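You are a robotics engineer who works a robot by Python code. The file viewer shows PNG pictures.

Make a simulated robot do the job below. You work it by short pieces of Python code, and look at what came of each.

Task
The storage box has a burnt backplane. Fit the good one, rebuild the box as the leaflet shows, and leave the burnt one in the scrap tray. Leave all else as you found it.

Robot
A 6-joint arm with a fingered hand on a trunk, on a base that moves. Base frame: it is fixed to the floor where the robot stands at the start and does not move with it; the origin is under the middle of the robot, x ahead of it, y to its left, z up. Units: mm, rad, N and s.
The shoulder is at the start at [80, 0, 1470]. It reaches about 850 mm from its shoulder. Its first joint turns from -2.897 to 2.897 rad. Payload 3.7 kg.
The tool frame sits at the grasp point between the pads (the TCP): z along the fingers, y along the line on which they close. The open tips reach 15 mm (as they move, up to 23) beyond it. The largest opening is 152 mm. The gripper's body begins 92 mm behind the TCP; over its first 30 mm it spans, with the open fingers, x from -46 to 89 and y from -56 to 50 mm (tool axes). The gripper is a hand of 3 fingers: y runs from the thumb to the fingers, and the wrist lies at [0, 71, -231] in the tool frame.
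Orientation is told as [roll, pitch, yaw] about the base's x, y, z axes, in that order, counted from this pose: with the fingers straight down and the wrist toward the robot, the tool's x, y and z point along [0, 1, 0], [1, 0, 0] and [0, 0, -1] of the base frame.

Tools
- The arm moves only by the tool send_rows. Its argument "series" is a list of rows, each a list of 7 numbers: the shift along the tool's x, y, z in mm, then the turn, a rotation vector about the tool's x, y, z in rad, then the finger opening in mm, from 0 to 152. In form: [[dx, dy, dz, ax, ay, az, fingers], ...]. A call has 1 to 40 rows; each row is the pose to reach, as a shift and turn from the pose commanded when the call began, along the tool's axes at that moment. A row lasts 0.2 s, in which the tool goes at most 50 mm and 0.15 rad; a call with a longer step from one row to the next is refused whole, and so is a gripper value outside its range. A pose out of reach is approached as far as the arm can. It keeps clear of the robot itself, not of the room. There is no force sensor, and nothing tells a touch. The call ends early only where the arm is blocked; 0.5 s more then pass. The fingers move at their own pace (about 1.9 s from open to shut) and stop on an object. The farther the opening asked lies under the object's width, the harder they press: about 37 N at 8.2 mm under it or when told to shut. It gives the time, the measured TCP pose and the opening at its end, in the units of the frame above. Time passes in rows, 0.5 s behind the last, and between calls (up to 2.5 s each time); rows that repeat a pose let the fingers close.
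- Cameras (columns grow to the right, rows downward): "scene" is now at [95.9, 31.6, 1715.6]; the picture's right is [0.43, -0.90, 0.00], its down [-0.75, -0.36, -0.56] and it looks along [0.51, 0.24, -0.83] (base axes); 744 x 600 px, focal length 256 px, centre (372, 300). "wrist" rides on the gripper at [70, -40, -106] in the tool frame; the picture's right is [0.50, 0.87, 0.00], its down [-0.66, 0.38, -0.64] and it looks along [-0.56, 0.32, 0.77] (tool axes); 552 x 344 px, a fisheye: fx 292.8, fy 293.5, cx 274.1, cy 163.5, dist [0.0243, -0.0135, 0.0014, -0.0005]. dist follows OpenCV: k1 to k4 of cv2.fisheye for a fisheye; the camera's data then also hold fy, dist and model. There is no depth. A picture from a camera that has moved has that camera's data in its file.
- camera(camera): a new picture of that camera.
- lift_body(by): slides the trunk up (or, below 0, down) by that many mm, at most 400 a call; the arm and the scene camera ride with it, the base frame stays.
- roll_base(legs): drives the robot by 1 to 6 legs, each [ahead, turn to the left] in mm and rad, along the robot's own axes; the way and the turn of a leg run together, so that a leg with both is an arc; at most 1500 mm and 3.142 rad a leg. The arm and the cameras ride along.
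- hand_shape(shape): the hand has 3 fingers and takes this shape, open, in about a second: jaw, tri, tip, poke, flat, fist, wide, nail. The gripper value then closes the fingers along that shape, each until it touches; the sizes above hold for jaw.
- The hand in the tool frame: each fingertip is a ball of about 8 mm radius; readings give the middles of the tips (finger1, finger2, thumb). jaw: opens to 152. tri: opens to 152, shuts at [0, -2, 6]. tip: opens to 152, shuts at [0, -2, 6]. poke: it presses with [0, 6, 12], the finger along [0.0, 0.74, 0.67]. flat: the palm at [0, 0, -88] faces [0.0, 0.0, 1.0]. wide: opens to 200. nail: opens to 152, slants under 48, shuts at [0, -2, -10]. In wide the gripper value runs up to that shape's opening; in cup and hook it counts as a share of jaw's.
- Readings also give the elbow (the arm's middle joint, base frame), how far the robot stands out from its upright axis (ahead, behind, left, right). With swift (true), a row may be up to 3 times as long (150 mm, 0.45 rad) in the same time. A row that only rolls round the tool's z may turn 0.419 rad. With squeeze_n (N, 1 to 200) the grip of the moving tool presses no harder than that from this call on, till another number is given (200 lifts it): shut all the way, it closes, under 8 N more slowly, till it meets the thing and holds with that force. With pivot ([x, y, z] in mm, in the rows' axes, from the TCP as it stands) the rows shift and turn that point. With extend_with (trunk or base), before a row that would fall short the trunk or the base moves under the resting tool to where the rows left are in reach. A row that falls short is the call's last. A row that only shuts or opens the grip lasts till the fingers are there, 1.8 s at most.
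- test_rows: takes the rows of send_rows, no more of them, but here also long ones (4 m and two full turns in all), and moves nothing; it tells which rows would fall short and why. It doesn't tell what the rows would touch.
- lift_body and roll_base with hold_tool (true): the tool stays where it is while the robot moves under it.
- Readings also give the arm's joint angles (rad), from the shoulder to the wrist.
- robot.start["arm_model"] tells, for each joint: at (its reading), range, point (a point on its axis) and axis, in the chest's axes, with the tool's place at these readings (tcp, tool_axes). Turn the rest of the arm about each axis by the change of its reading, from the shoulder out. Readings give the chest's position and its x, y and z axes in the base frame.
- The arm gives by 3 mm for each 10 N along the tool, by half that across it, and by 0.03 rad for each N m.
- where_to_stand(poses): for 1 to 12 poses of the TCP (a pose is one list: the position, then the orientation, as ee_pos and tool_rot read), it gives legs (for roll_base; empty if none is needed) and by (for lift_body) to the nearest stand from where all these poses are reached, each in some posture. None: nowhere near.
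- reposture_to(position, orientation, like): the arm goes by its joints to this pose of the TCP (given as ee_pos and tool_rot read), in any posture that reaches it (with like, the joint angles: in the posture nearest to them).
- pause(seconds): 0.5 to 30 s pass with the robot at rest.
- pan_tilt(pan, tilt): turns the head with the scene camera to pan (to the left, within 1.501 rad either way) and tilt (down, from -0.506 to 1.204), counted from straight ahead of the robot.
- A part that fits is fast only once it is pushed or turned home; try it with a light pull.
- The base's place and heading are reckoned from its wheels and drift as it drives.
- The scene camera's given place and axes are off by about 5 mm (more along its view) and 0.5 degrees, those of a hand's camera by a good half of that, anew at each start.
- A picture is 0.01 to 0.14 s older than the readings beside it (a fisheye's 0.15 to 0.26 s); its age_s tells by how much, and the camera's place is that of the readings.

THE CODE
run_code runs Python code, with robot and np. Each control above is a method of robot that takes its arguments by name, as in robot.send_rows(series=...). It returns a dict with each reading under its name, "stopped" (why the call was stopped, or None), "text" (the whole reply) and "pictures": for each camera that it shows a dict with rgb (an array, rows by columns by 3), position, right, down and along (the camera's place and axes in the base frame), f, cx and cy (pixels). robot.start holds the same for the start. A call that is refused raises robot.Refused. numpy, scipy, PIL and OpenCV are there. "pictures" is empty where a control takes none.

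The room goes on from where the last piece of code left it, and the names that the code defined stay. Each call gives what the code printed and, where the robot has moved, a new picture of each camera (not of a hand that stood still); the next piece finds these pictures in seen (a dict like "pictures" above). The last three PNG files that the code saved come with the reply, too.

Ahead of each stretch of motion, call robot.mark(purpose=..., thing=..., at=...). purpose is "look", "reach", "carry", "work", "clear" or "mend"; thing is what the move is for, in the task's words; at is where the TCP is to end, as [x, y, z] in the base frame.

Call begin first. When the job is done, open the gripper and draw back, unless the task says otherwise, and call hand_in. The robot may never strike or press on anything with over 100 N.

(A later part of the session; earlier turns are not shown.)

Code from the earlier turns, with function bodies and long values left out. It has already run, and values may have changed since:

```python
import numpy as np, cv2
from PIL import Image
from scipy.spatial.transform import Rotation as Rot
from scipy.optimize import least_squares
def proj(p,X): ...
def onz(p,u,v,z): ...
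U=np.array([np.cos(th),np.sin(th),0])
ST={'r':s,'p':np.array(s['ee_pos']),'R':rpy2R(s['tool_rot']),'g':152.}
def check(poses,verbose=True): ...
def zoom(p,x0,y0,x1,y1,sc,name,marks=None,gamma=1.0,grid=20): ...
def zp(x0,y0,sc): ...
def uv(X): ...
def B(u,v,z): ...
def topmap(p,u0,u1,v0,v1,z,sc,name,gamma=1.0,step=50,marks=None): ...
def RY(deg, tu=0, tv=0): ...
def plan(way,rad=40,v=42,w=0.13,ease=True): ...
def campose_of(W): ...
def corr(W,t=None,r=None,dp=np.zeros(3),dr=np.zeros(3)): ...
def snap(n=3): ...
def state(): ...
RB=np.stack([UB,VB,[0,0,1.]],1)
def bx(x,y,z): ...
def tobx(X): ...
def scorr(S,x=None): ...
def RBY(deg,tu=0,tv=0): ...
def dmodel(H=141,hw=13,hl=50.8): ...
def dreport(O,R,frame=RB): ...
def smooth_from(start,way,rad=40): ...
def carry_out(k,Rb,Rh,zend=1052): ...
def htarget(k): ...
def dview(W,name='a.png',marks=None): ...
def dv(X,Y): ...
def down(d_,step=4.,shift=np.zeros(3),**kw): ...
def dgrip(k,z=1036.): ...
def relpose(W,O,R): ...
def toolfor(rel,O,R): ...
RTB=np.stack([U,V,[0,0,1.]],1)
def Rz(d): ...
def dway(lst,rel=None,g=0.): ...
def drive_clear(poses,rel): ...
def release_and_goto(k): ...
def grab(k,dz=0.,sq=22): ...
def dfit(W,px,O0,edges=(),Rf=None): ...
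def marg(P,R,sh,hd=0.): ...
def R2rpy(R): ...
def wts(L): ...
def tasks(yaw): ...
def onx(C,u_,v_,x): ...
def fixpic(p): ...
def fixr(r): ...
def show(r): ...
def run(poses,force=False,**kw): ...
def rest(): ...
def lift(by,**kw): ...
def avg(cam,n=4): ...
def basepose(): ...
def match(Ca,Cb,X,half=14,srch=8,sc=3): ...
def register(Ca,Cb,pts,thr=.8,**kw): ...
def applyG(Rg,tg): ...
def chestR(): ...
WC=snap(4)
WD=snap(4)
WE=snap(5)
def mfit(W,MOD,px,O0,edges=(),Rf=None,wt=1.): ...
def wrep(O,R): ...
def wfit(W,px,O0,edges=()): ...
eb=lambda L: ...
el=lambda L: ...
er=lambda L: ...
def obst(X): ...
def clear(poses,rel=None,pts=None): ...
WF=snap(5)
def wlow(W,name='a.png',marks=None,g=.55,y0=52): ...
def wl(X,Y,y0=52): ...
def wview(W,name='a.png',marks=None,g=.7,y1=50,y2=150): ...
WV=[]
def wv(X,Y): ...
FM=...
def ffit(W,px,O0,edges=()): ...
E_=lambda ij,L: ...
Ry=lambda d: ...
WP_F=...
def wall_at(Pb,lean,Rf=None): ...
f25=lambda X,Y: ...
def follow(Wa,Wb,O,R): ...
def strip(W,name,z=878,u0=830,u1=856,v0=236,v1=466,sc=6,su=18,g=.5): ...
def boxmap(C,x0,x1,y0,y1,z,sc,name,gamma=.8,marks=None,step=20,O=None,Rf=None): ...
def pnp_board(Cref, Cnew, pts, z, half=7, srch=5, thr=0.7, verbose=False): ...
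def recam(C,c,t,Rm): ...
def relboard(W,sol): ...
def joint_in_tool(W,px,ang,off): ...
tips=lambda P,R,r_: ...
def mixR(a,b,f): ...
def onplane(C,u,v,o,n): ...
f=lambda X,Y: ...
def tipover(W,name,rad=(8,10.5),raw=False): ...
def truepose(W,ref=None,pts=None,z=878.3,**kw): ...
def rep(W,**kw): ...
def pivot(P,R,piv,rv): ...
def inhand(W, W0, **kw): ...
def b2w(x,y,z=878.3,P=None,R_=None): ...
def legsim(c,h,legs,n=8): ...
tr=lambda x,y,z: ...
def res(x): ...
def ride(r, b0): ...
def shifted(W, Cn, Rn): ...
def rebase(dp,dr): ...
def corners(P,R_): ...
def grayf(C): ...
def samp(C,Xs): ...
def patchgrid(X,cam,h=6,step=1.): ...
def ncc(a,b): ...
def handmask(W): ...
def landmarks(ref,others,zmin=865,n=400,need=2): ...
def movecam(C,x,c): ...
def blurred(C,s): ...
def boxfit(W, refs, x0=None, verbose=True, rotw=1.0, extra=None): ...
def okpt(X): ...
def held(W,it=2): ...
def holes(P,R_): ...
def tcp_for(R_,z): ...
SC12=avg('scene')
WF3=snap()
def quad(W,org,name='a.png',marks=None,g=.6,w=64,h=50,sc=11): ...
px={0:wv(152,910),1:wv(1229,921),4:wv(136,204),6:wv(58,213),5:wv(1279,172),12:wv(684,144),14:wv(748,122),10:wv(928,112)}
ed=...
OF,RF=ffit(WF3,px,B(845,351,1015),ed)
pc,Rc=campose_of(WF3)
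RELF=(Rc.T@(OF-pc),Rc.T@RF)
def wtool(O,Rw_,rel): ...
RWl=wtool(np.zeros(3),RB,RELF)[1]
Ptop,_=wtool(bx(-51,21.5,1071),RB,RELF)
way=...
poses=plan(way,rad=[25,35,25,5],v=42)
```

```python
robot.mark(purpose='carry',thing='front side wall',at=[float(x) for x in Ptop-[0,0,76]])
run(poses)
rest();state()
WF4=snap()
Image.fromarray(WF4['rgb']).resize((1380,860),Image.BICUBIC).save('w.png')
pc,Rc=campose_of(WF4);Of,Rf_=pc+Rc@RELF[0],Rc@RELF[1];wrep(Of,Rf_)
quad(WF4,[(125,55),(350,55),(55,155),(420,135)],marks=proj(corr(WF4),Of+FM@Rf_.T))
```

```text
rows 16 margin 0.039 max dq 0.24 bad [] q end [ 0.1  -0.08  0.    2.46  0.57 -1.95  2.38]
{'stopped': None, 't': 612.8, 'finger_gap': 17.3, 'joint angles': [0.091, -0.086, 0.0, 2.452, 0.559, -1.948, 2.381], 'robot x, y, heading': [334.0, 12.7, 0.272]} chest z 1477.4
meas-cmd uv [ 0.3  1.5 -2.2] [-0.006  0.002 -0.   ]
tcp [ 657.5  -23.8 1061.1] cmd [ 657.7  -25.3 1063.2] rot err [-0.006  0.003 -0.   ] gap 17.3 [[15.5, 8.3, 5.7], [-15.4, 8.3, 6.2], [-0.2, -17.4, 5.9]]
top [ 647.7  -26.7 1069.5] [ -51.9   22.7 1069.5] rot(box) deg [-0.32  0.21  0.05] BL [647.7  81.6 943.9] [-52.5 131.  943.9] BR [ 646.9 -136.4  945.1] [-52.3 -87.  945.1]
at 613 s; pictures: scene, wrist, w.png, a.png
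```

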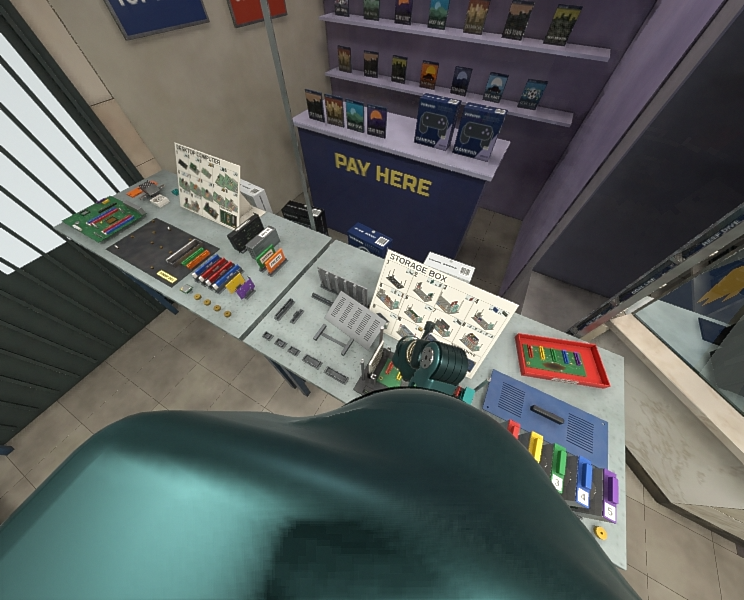

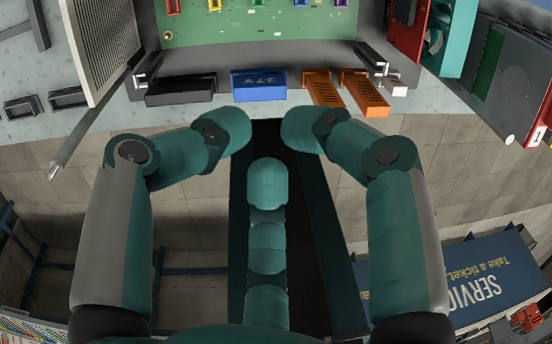

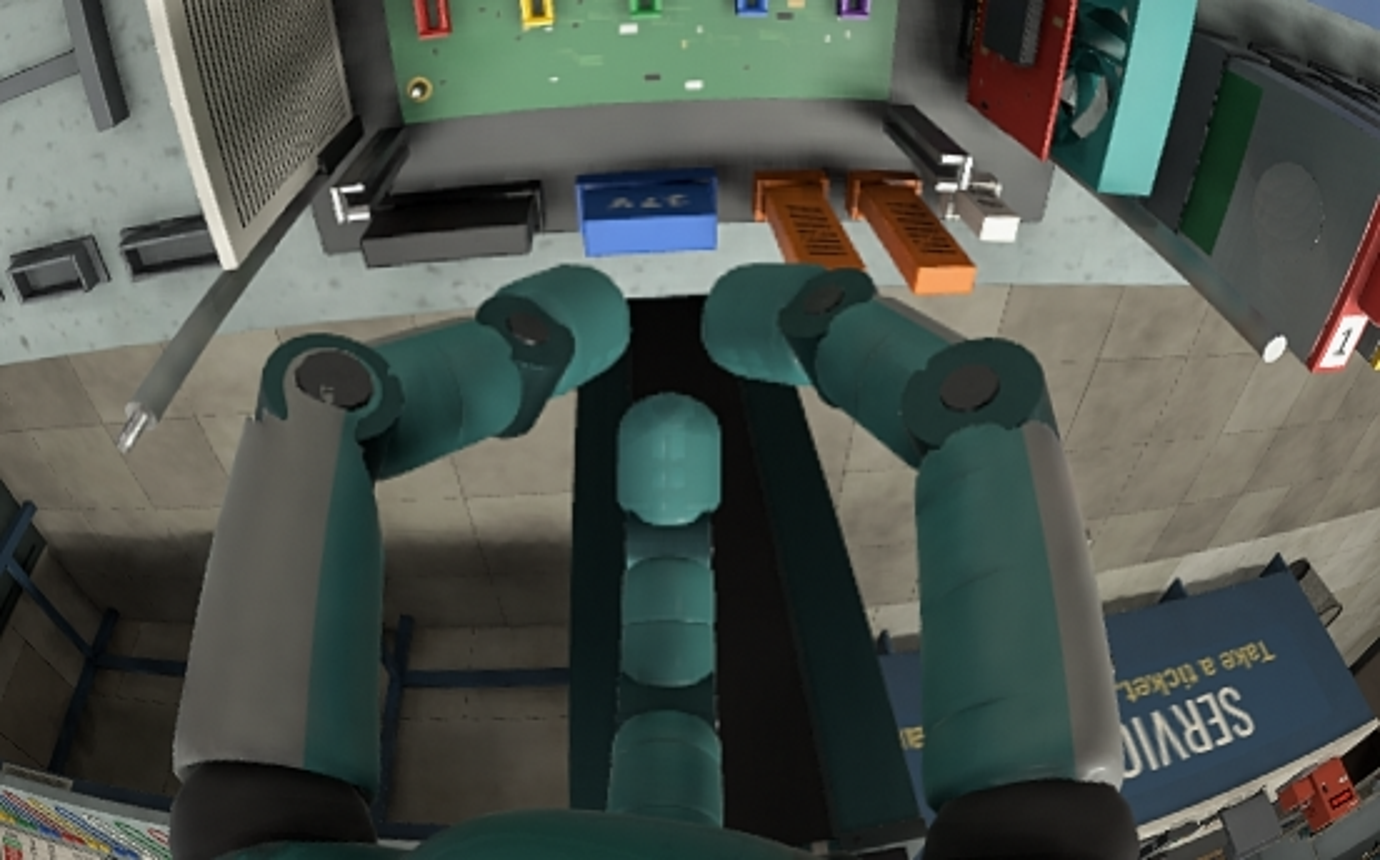

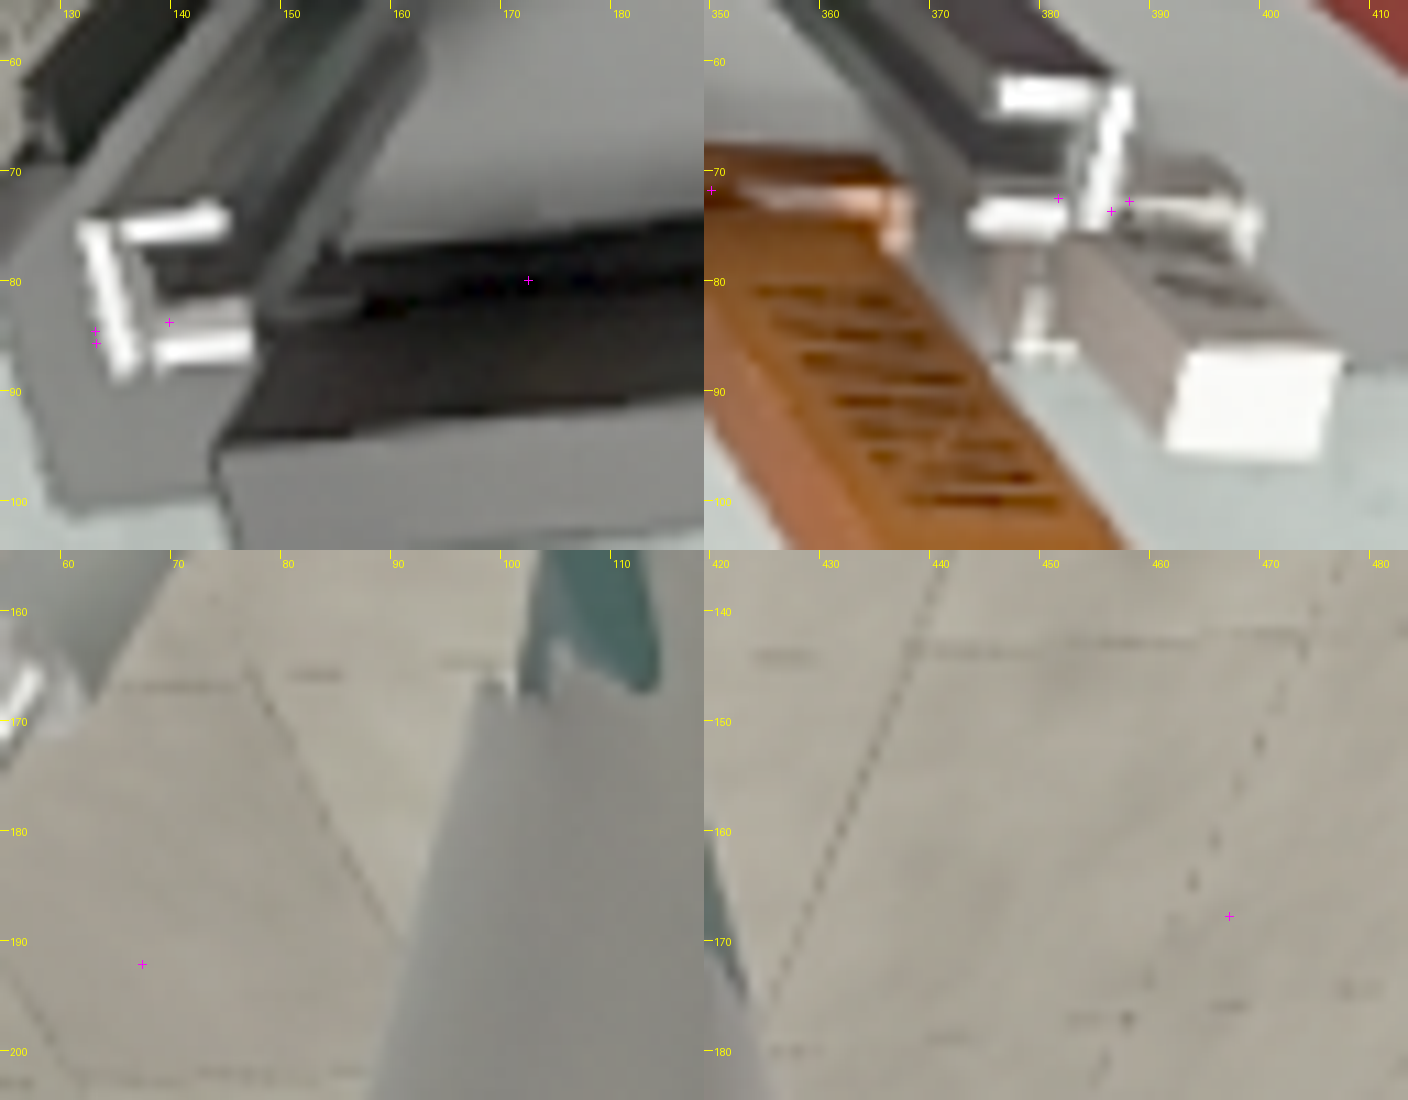

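```python
SC13=avg('scene',6);Cs=scorr(SC13)
zoom(SC13,280,240,440,400,7,'a.png',grid=20)
zoom(SC12,280,240,440,400,7,'b.png',grid=20)
```

```text
at 613 s; pictures: a.png, b.png
```

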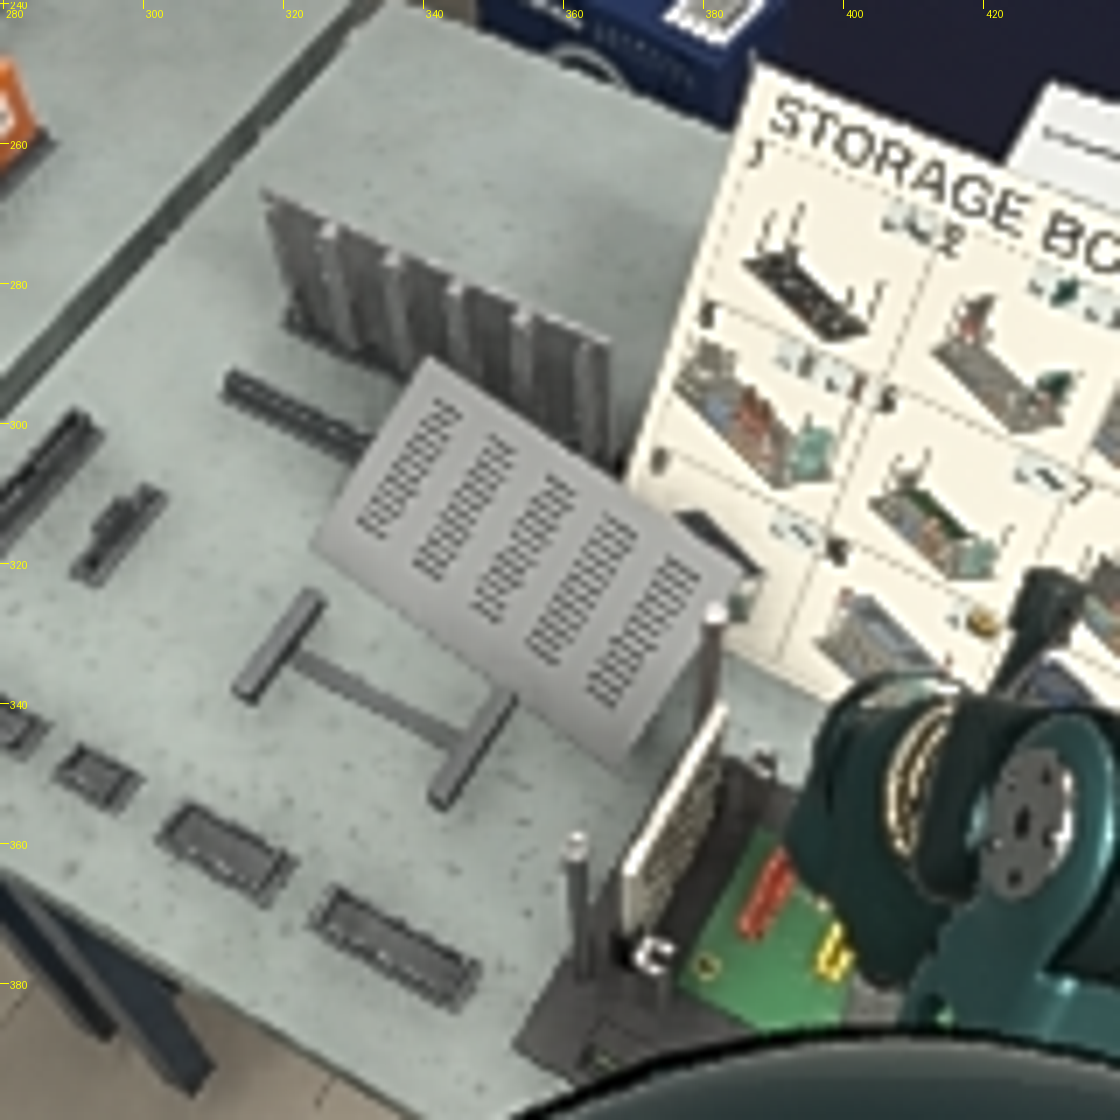

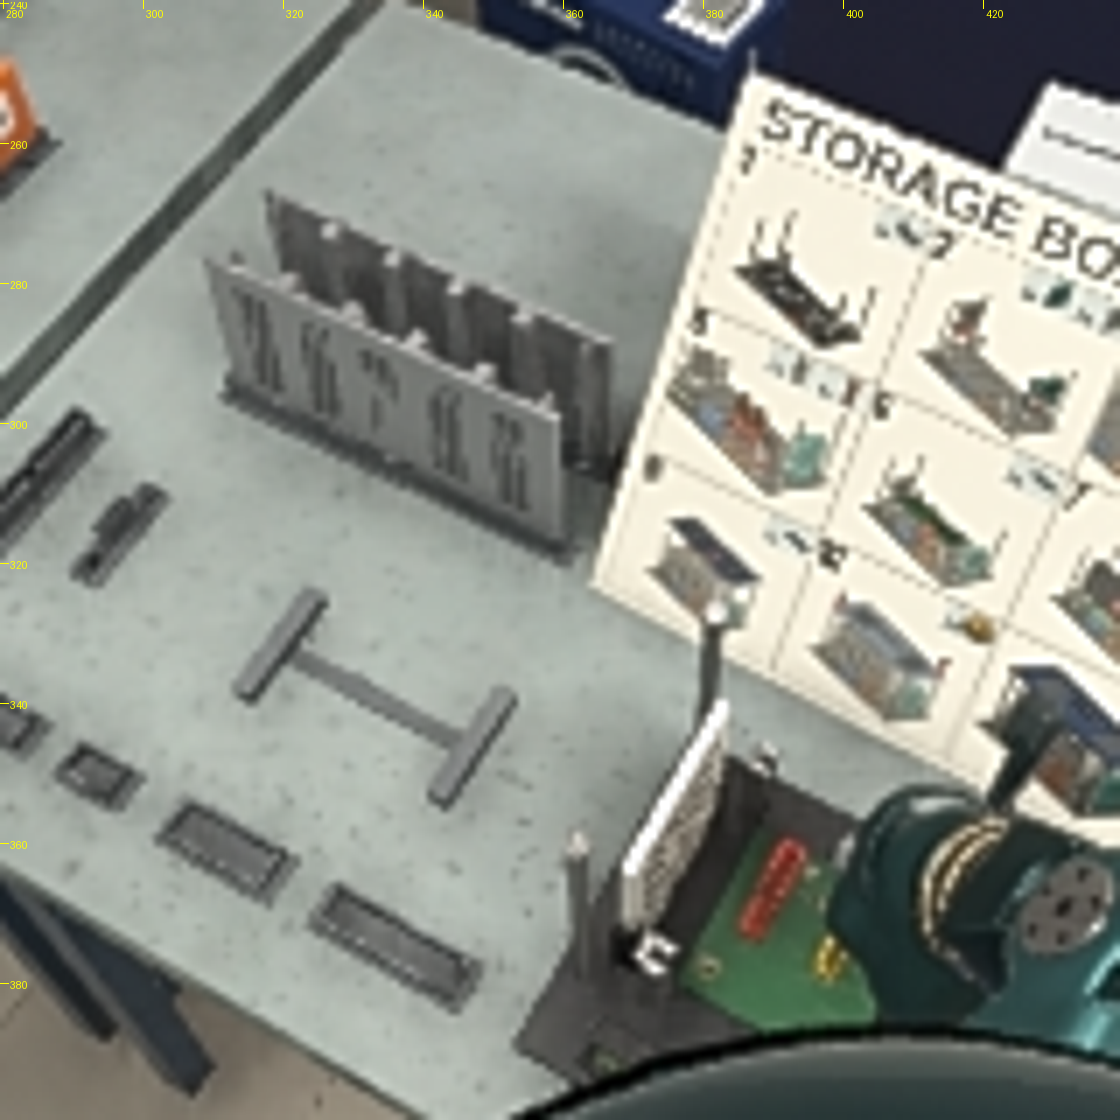

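```python
z_=zp(280,240,7);OUT=np.array([[-3,109,0],[-3,-109,0],[-3,109,-125],[-3,-109,-125.]])
pxs=np.array([z_(428,355),z_(739,572),z_(310,545),z_(622,772)])
def fitrect(C,pxs,M,O0,R0_,extra=None):
    f_=lambda x:np.r_[(proj(C,O0+x[:3]+M@(Rot.from_rotvec(x[3:]/100).as_matrix()@R0_).T)-pxs).ravel(),[] if extra is None else extra(O0+x[:3],Rot.from_rotvec(x[3:]/100).as_matrix()@R0_)]
    so=least_squares(f_,np.zeros(6));return O0+so.x[:3],Rot.from_rotvec(so.x[3:]/100).as_matrix()@R0_,so.fun
for lean in (40,55,70,85):
    O_,R_,e=fitrect(Cs,pxs,OUT,B(860,270,930),RTB@Ry(lean),extra=lambda O,R:[((O+R@FM[2])[2]-859)*.3,((O+R@FM[3])[2]-859)*.3])
    print(lean,[uv(O_+R_@m).tolist() for m in OUT],'normal',uv(R_[:,0]*100),e.round(2))
O_,R_,e=fitrect(Cs,pxs,OUT,O_,R_);print('free',[uv(O_+R_@m).tolist() for m in OUT],'normal',uv(R_[:,0]*100),e.round(2))
C12=scorr(SC12)
for nm,C_,q in (('before',C12,(751,72)),('after',Cs,(756,60))): print(nm,uv(onz(C_,*z_(*q),1128)))
a=topmap(C12,700,1000,-260,480,875,1.8,None,step=50);b=topmap(Cs,700,1000,-260,480,875,1.8,None,step=50)
Image.fromarray(np.vstack([a,b])).save('a.png')
```

```text
40 [[880.4, 346.4, 932.3], [843.3, 131.6, 932.8], [779.2, 363.7, 860.9], [742.1, 148.9, 861.5]] normal [ 56.2  -9.9 -82.1] [-0.48 -0.29  0.82 -0.26  0.2   0.05 -0.57  0.4  -0.16 -0.  ]
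55 [[880.4, 346.4, 932.3], [843.3, 131.6, 932.8], [779.2, 363.7, 860.9], [742.1, 148.9, 861.5]] normal [ 56.2  -9.9 -82.1] [-0.48 -0.29  0.82 -0.26  0.2   0.05 -0.57  0.4  -0.16 -0.  ]
70 [[880.4, 346.4, 932.3], [843.3, 131.6, 932.8], [779.2, 363.7, 860.9], [742.1, 148.9, 861.5]] normal [ 56.2  -9.9 -82.1] [-0.48 -0.29  0.82 -0.26  0.2   0.05 -0.57  0.4  -0.16 -0.  ]
85 [[880.4, 346.4, 932.3], [843.3, 131.6, 932.8], [779.2, 363.7, 860.9], [742.1, 148.9, 861.5]] normal [ 56.2  -9.9 -82.1] [-0.48 -0.29  0.82 -0.26  0.2   0.05 -0.57  0.4  -0.16 -0.  ]
free [[886.0, 351.1, 919.6], [852.4, 135.8, 913.0], [784.9, 369.0, 848.4], [751.3, 153.7, 841.8]] normal [ 56.7  -6.3 -82.1] [-0.43  0.14  0.6   0.    0.35 -0.01 -0.53 -0.13]
before [ 977.4  209.3 1128. ]
after [ 985.9  210.8 1128. ]
at 613 s; pictures: a.png
```

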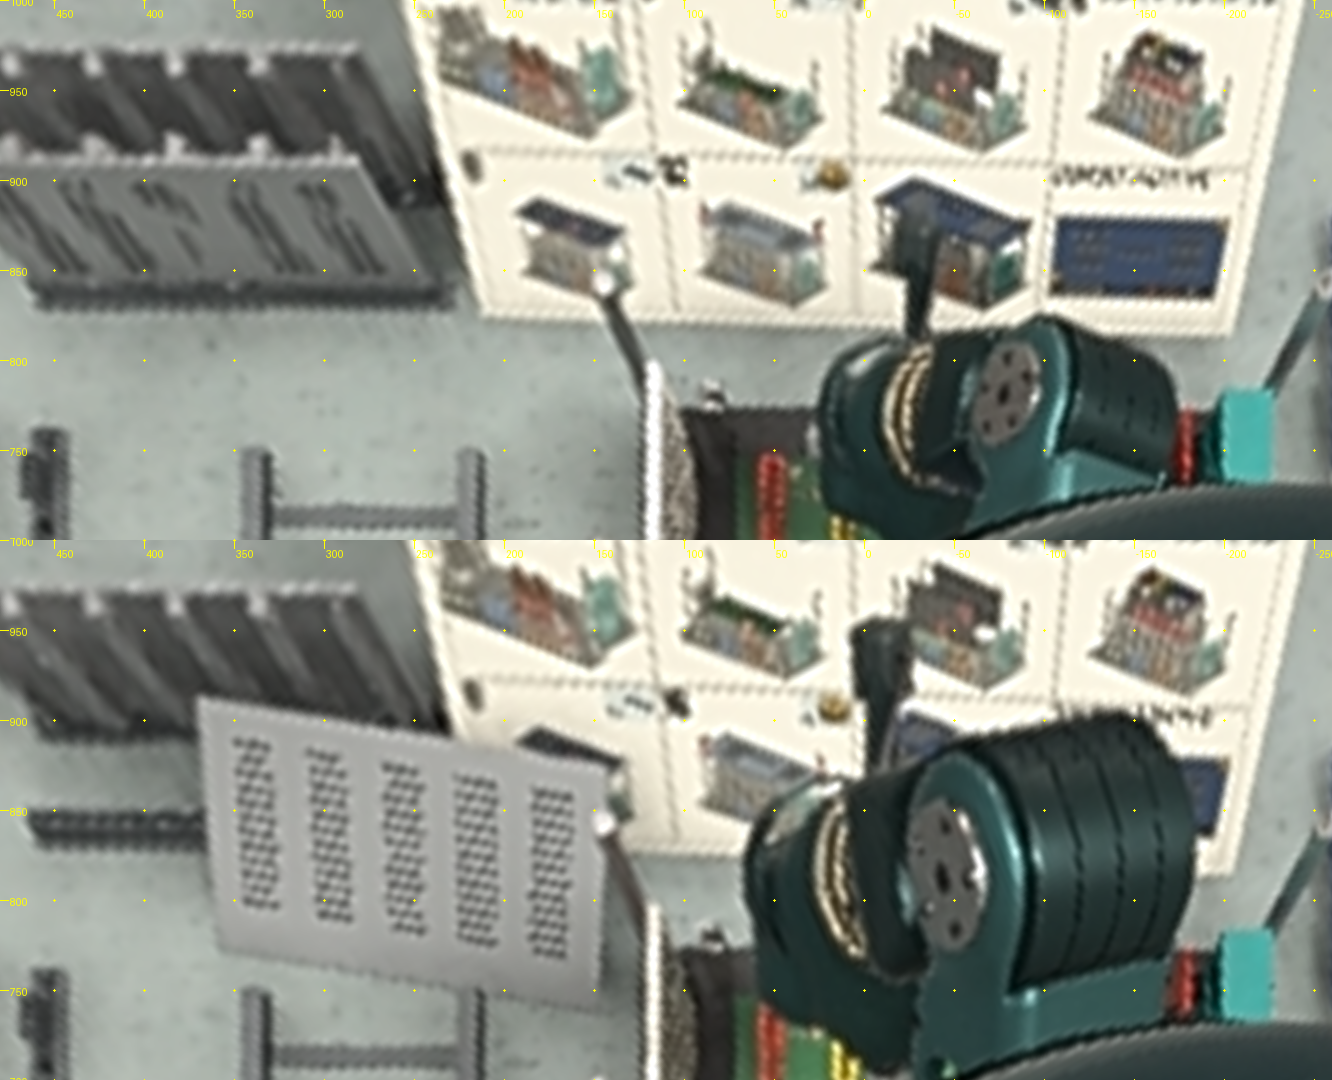

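```python
Rw=RY(240);PRg=B(901.5,350.5,978)
print([(dz,round(marg(PRg,Rw,B(410,-56.5,1478+dz),3),2)) for dz in (-40,-50,-60,-70,-80)])
print(uv(WC['cmd'][0]),tobx(WC['cmd'][0]),WD['tips'],WE['tips'],WF['tips'])
PHr=B(901.5,350.5,1012+75)
poses=plan([(B(760,120,1090),RY(238),36),(PHr,Rw,36)],rad=60,v=46);check(poses);clear(poses)
Image.fromarray(np.vstack([WC['rgb'],WE['rgb']])).resize((1104,1376),Image.BICUBIC).save('a.png')
```

```text
[(-40, -1), (-50, -1), (-60, -1), (-70, np.float64(0.32)), (-80, np.float64(0.38))]
[756.7 -29.4 986. ] [ 57.   20.5 986. ] [[6.2, 3.4, 2.2], [-9.8, 6.7, 4.4], [-0.6, -7.2, 2.3]] [[5.8, 3.5, 1.7], [-9.8, 6.7, 4.4], [-0.6, -7.2, 2.3]] [[5.8, 3.5, 1.7], [-9.8, 6.7, 4.4], [-0.6, -7.2, 2.3]]
rows 12 margin 0.075 max dq 0.28 bad [] q end [-0.6   1.02  0.    0.63  0.3  -1.02  2.67]
{'hand post': 28.7, 'hand leaf': 56.8}
at 613 s; pictures: a.png
```

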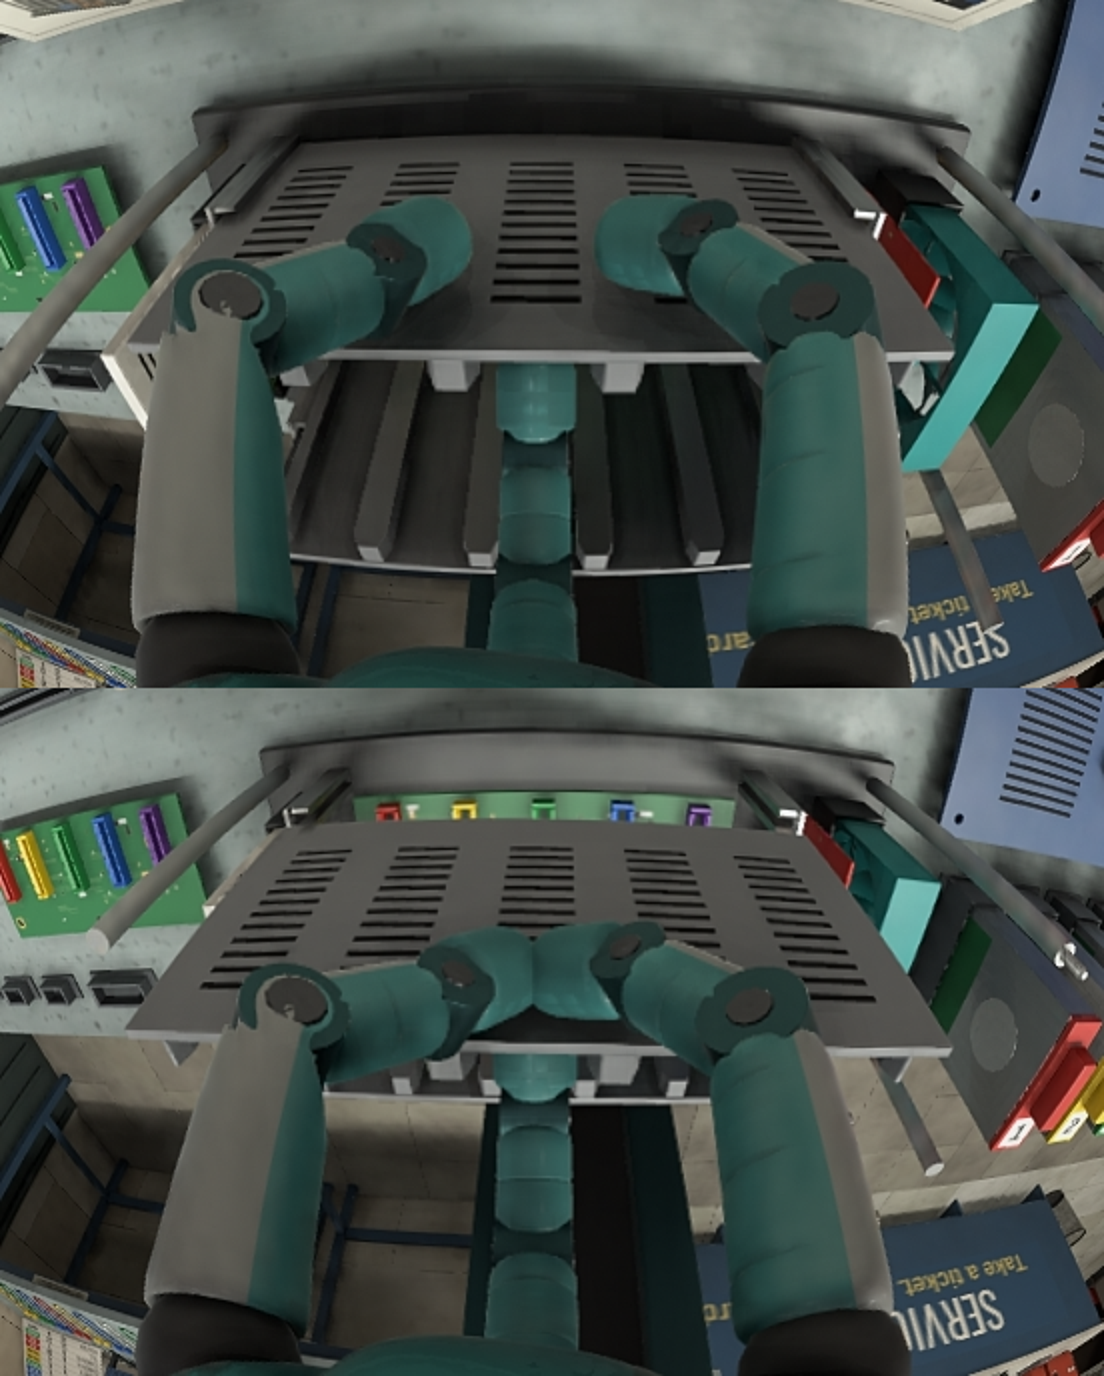

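```python
PHr=B(900.5,350,1100)
robot.mark(purpose='reach',thing='rear side wall',at=[float(x) for x in PRg])
run(plan([(B(760,120,1092),RY(238),36),(PHr,Rw,36)],rad=60,v=46),squeeze_n=20)
lift(-85)
rest();state()
WR1=snap();print(uv(campose_of(WR1)[0]))
Image.fromarray(WR1['rgb']).resize((1380,860),Image.BICUBIC).save('w.png')
topmap(corr(WR1),850,950,220,480,986.4,5,'a.png',step=10,gamma=.7);
```

```text
rows 12 margin 0.074 max dq 0.26 bad [] q end [-0.6   1.02  0.    0.7   0.29 -1.07  2.69]
{'stopped': None, 't': 616.2, 'finger_gap': 34.8, 'joint angles': [-0.602, 1.028, 0.0, 0.663, 0.274, -1.056, 2.702], 'robot x, y, heading': [334.0, 12.7, 0.272]} chest z 1478.1
meas-cmd uv [-2.   4.  -2.4] [-0.011  0.002 -0.005]
lift None -85.8 [-753.0, 87.0]
tcp [ 899.8  352.1 1012.6] cmd [ 900.5  350.  1015. ] rot err [-0.01  -0.001  0.004] gap 34.8 [[22.1, 12.7, 5.7], [-23.1, 12.5, 6.2], [0.0, -25.1, 6.2]]
[ 898.3  353.3 1011.5]
at 618 s; pictures: scene, wrist, w.png, a.png
```

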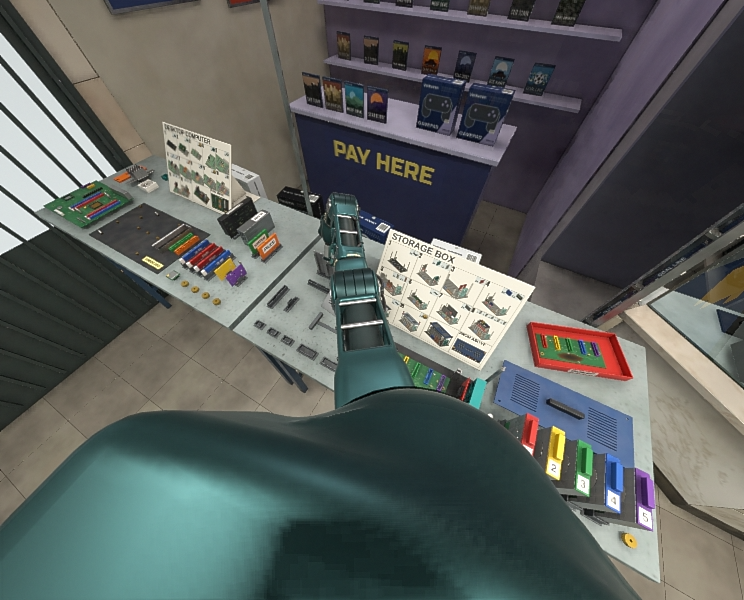

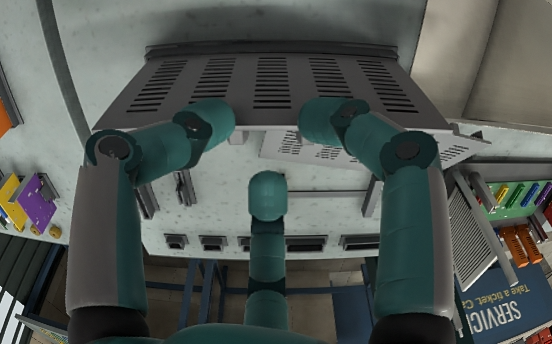

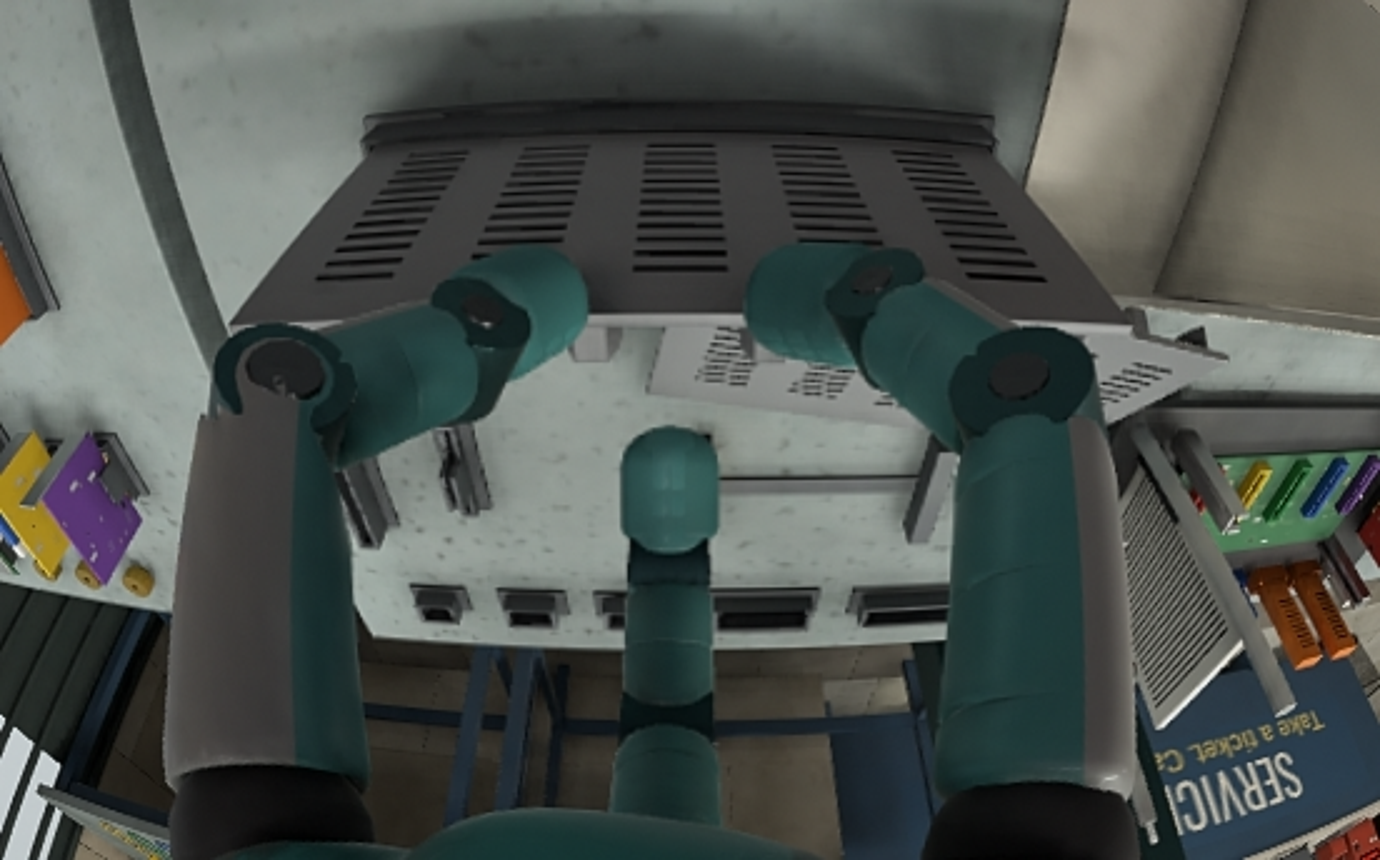

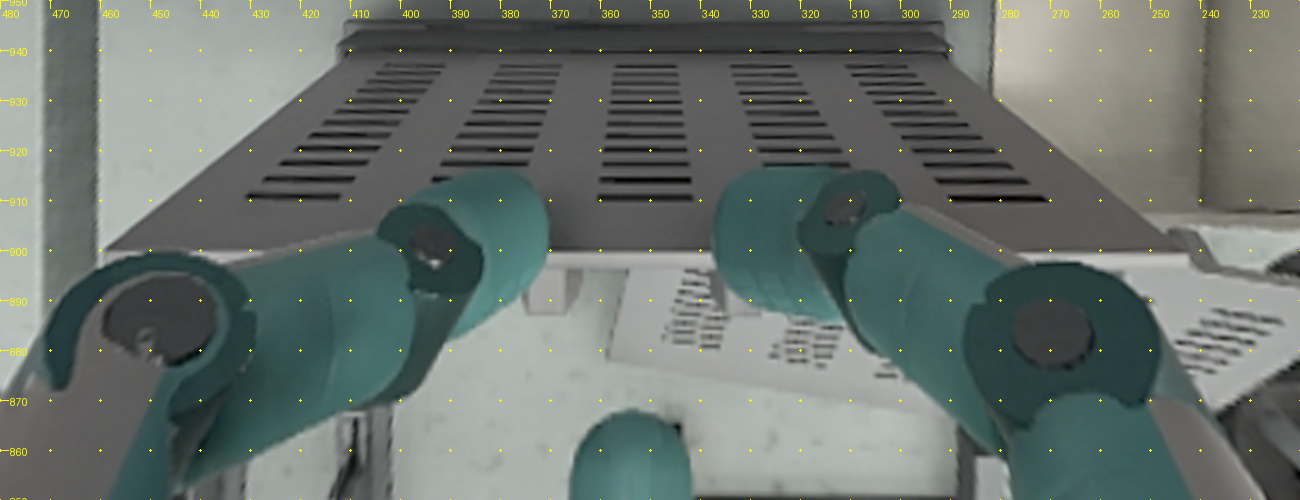

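```python
PG=ST['p']+B(3.0,-1.8,-34.3);RG=Rot.from_rotvec(U*.008).as_matrix()@ST['R'];p0,Ra=ST['p'].copy(),ST['R'].copy()
poses=[(np.r_[(p0+(PG-p0)*f_)[:2],PG[2]+z],mixR(Ra,RG,f_),36) for z,f_ in zip([30,22,12,4,0],[.6,1,1,1,1])]
run(poses,squeeze_n=20)
WR2=snap();print(uv(campose_of(WR2)[0]))
topmap(corr(WR2),850,950,220,480,986.4,5,'a.png',step=10,gamma=.7);
```

```text
rows 5 margin 0.317 max dq 0.04 bad [] q end [-0.59  1.01  0.    0.57  0.32 -0.95  2.64]
{'stopped': None, 't': 619.7, 'finger_gap': 34.8, 'joint angles': [-0.59, 1.042, 0.0, 0.504, 0.328, -0.913, 2.621], 'robot x, y, heading': [334.0, 12.7, 0.272]} chest z 1392.3
meas-cmd uv [-0.2  1.9 -1.1] [-0.005 -0.002  0.005]
[901.8 350.5 978.8]
at 620 s; pictures: scene, wrist, a.png
```

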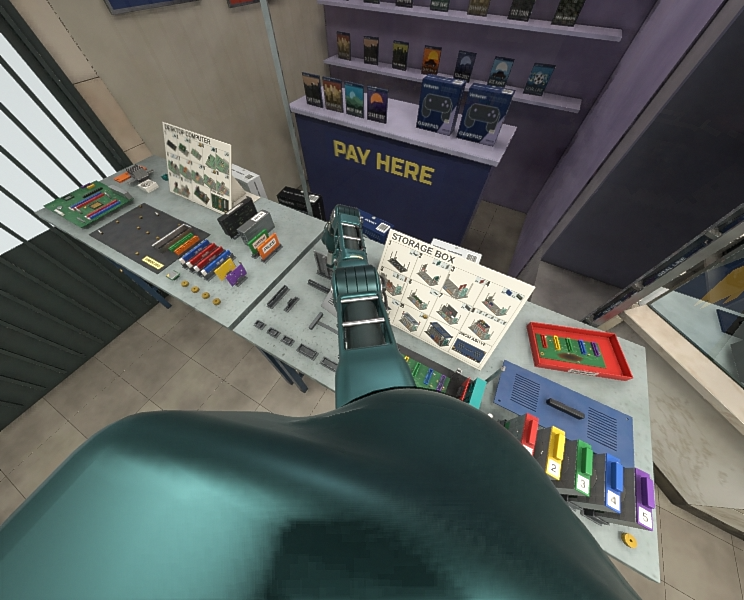

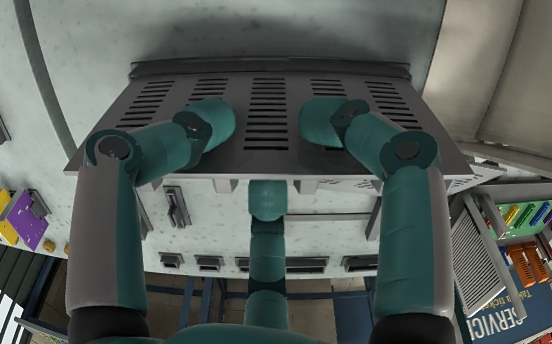

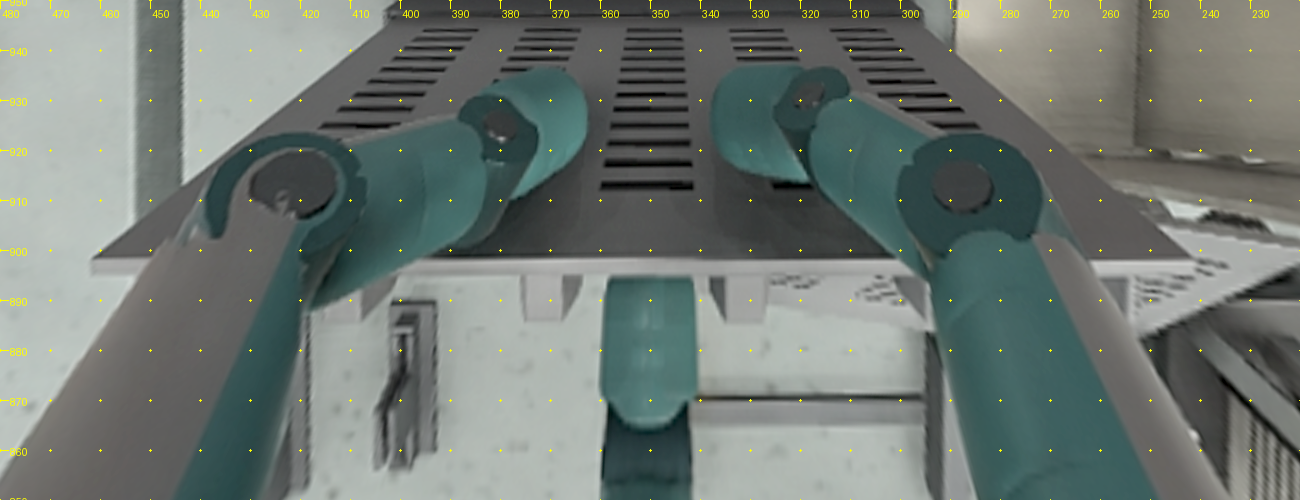

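```python
P1,R1=ST['p']+B(-.7,.6,0),ST['R'].copy()
run([(P1,R1,0)]*3,squeeze_n=20)
robot.mark(purpose='carry',thing='rear side wall',at=[float(x) for x in bx(56,21,986)])
run([(P1+[0,0,z],R1,0) for z in (3,8,14,19,22)])
rest();state()
WR3=snap();print(uv(campose_of(WR3)[0]))
Image.fromarray(WR3['rgb']).resize((1380,860),Image.BICUBIC).save('w.png')
```

```text
rows 3 margin 0.365 max dq 0.07 bad [] q end [-0.59  1.01  0.    0.57  0.32 -0.95  2.64]
{'stopped': None, 't': 621.7, 'finger_gap': 2.0, 'joint angles': [-0.592, 1.035, 0.0, 0.515, 0.325, -0.916, 2.625], 'robot x, y, heading': [334.0, 12.7, 0.272]} chest z 1391.5
meas-cmd uv [-0.1  0.9 -3.9] [-0.006 -0.003  0.005]
rows 5 margin 0.333 max dq 0.05 bad [] q end [-0.59  1.01  0.    0.66  0.3  -1.03  2.67]
{'stopped': None, 't': 623.1, 'finger_gap': 2.2, 'joint angles': [-0.592, 1.019, 0.0, 0.635, 0.302, -1.016, 2.665], 'robot x, y, heading': [334.0, 12.7, 0.272]} chest z 1391.5
meas-cmd uv [-1.4  1.2 -3.1] [-0.005 -0.004  0.005]
tcp [901.6 350.  999.3] cmd [ 902.8  348.8 1002.7] rot err [-0.005 -0.004  0.005] gap 2.2 [[5.7, 3.7, 5.4], [-9.7, 6.5, 5.5], [-0.1, -6.5, 5.8]]
[ 902.7  350.  1000.2]
at 624 s; pictures: scene, wrist, w.png
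```

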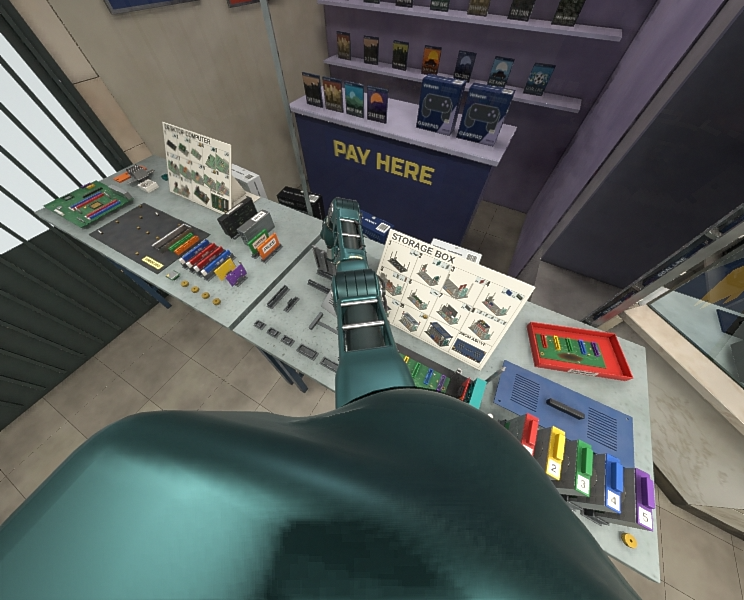

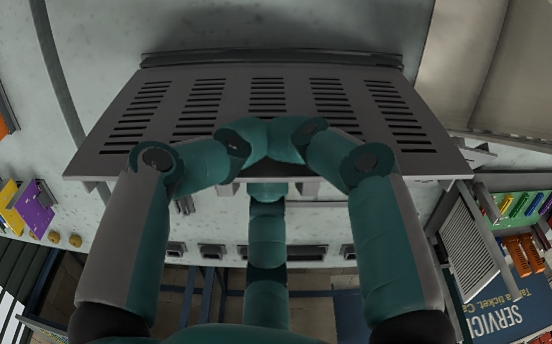

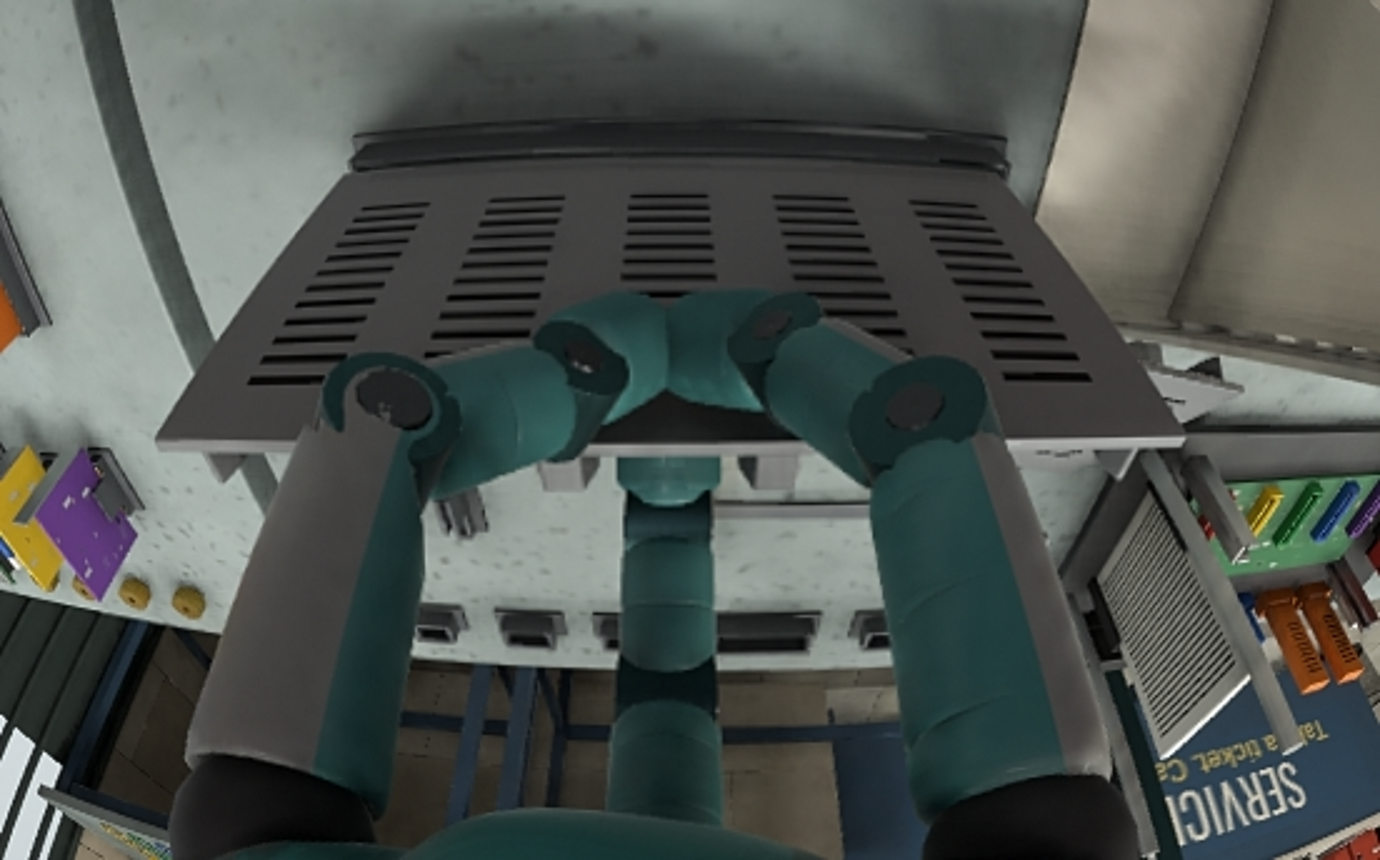

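```python
lift(85)
rest();state()
WR4=snap();print(uv(campose_of(WR4)[0]))
Image.fromarray(WR4['rgb']).resize((1380,860),Image.BICUBIC).save('w.png')
quad(WR4,[(120,50),(365,50),(45,150),(440,150)])
```

```text
lift None 84.0 [-838.0, 2.0]
tcp [ 902.4  350.1 1083.7] cmd [ 902.8  348.8 1087.7] rot err [-0.005 -0.004  0.005] gap 2.2 [[5.7, 3.7, 5.4], [-9.7, 6.5, 5.5], [-0.1, -6.5, 5.8]]
[ 901.5  351.1 1084.5]
at 626 s; pictures: scene, wrist, w.png, a.png
```

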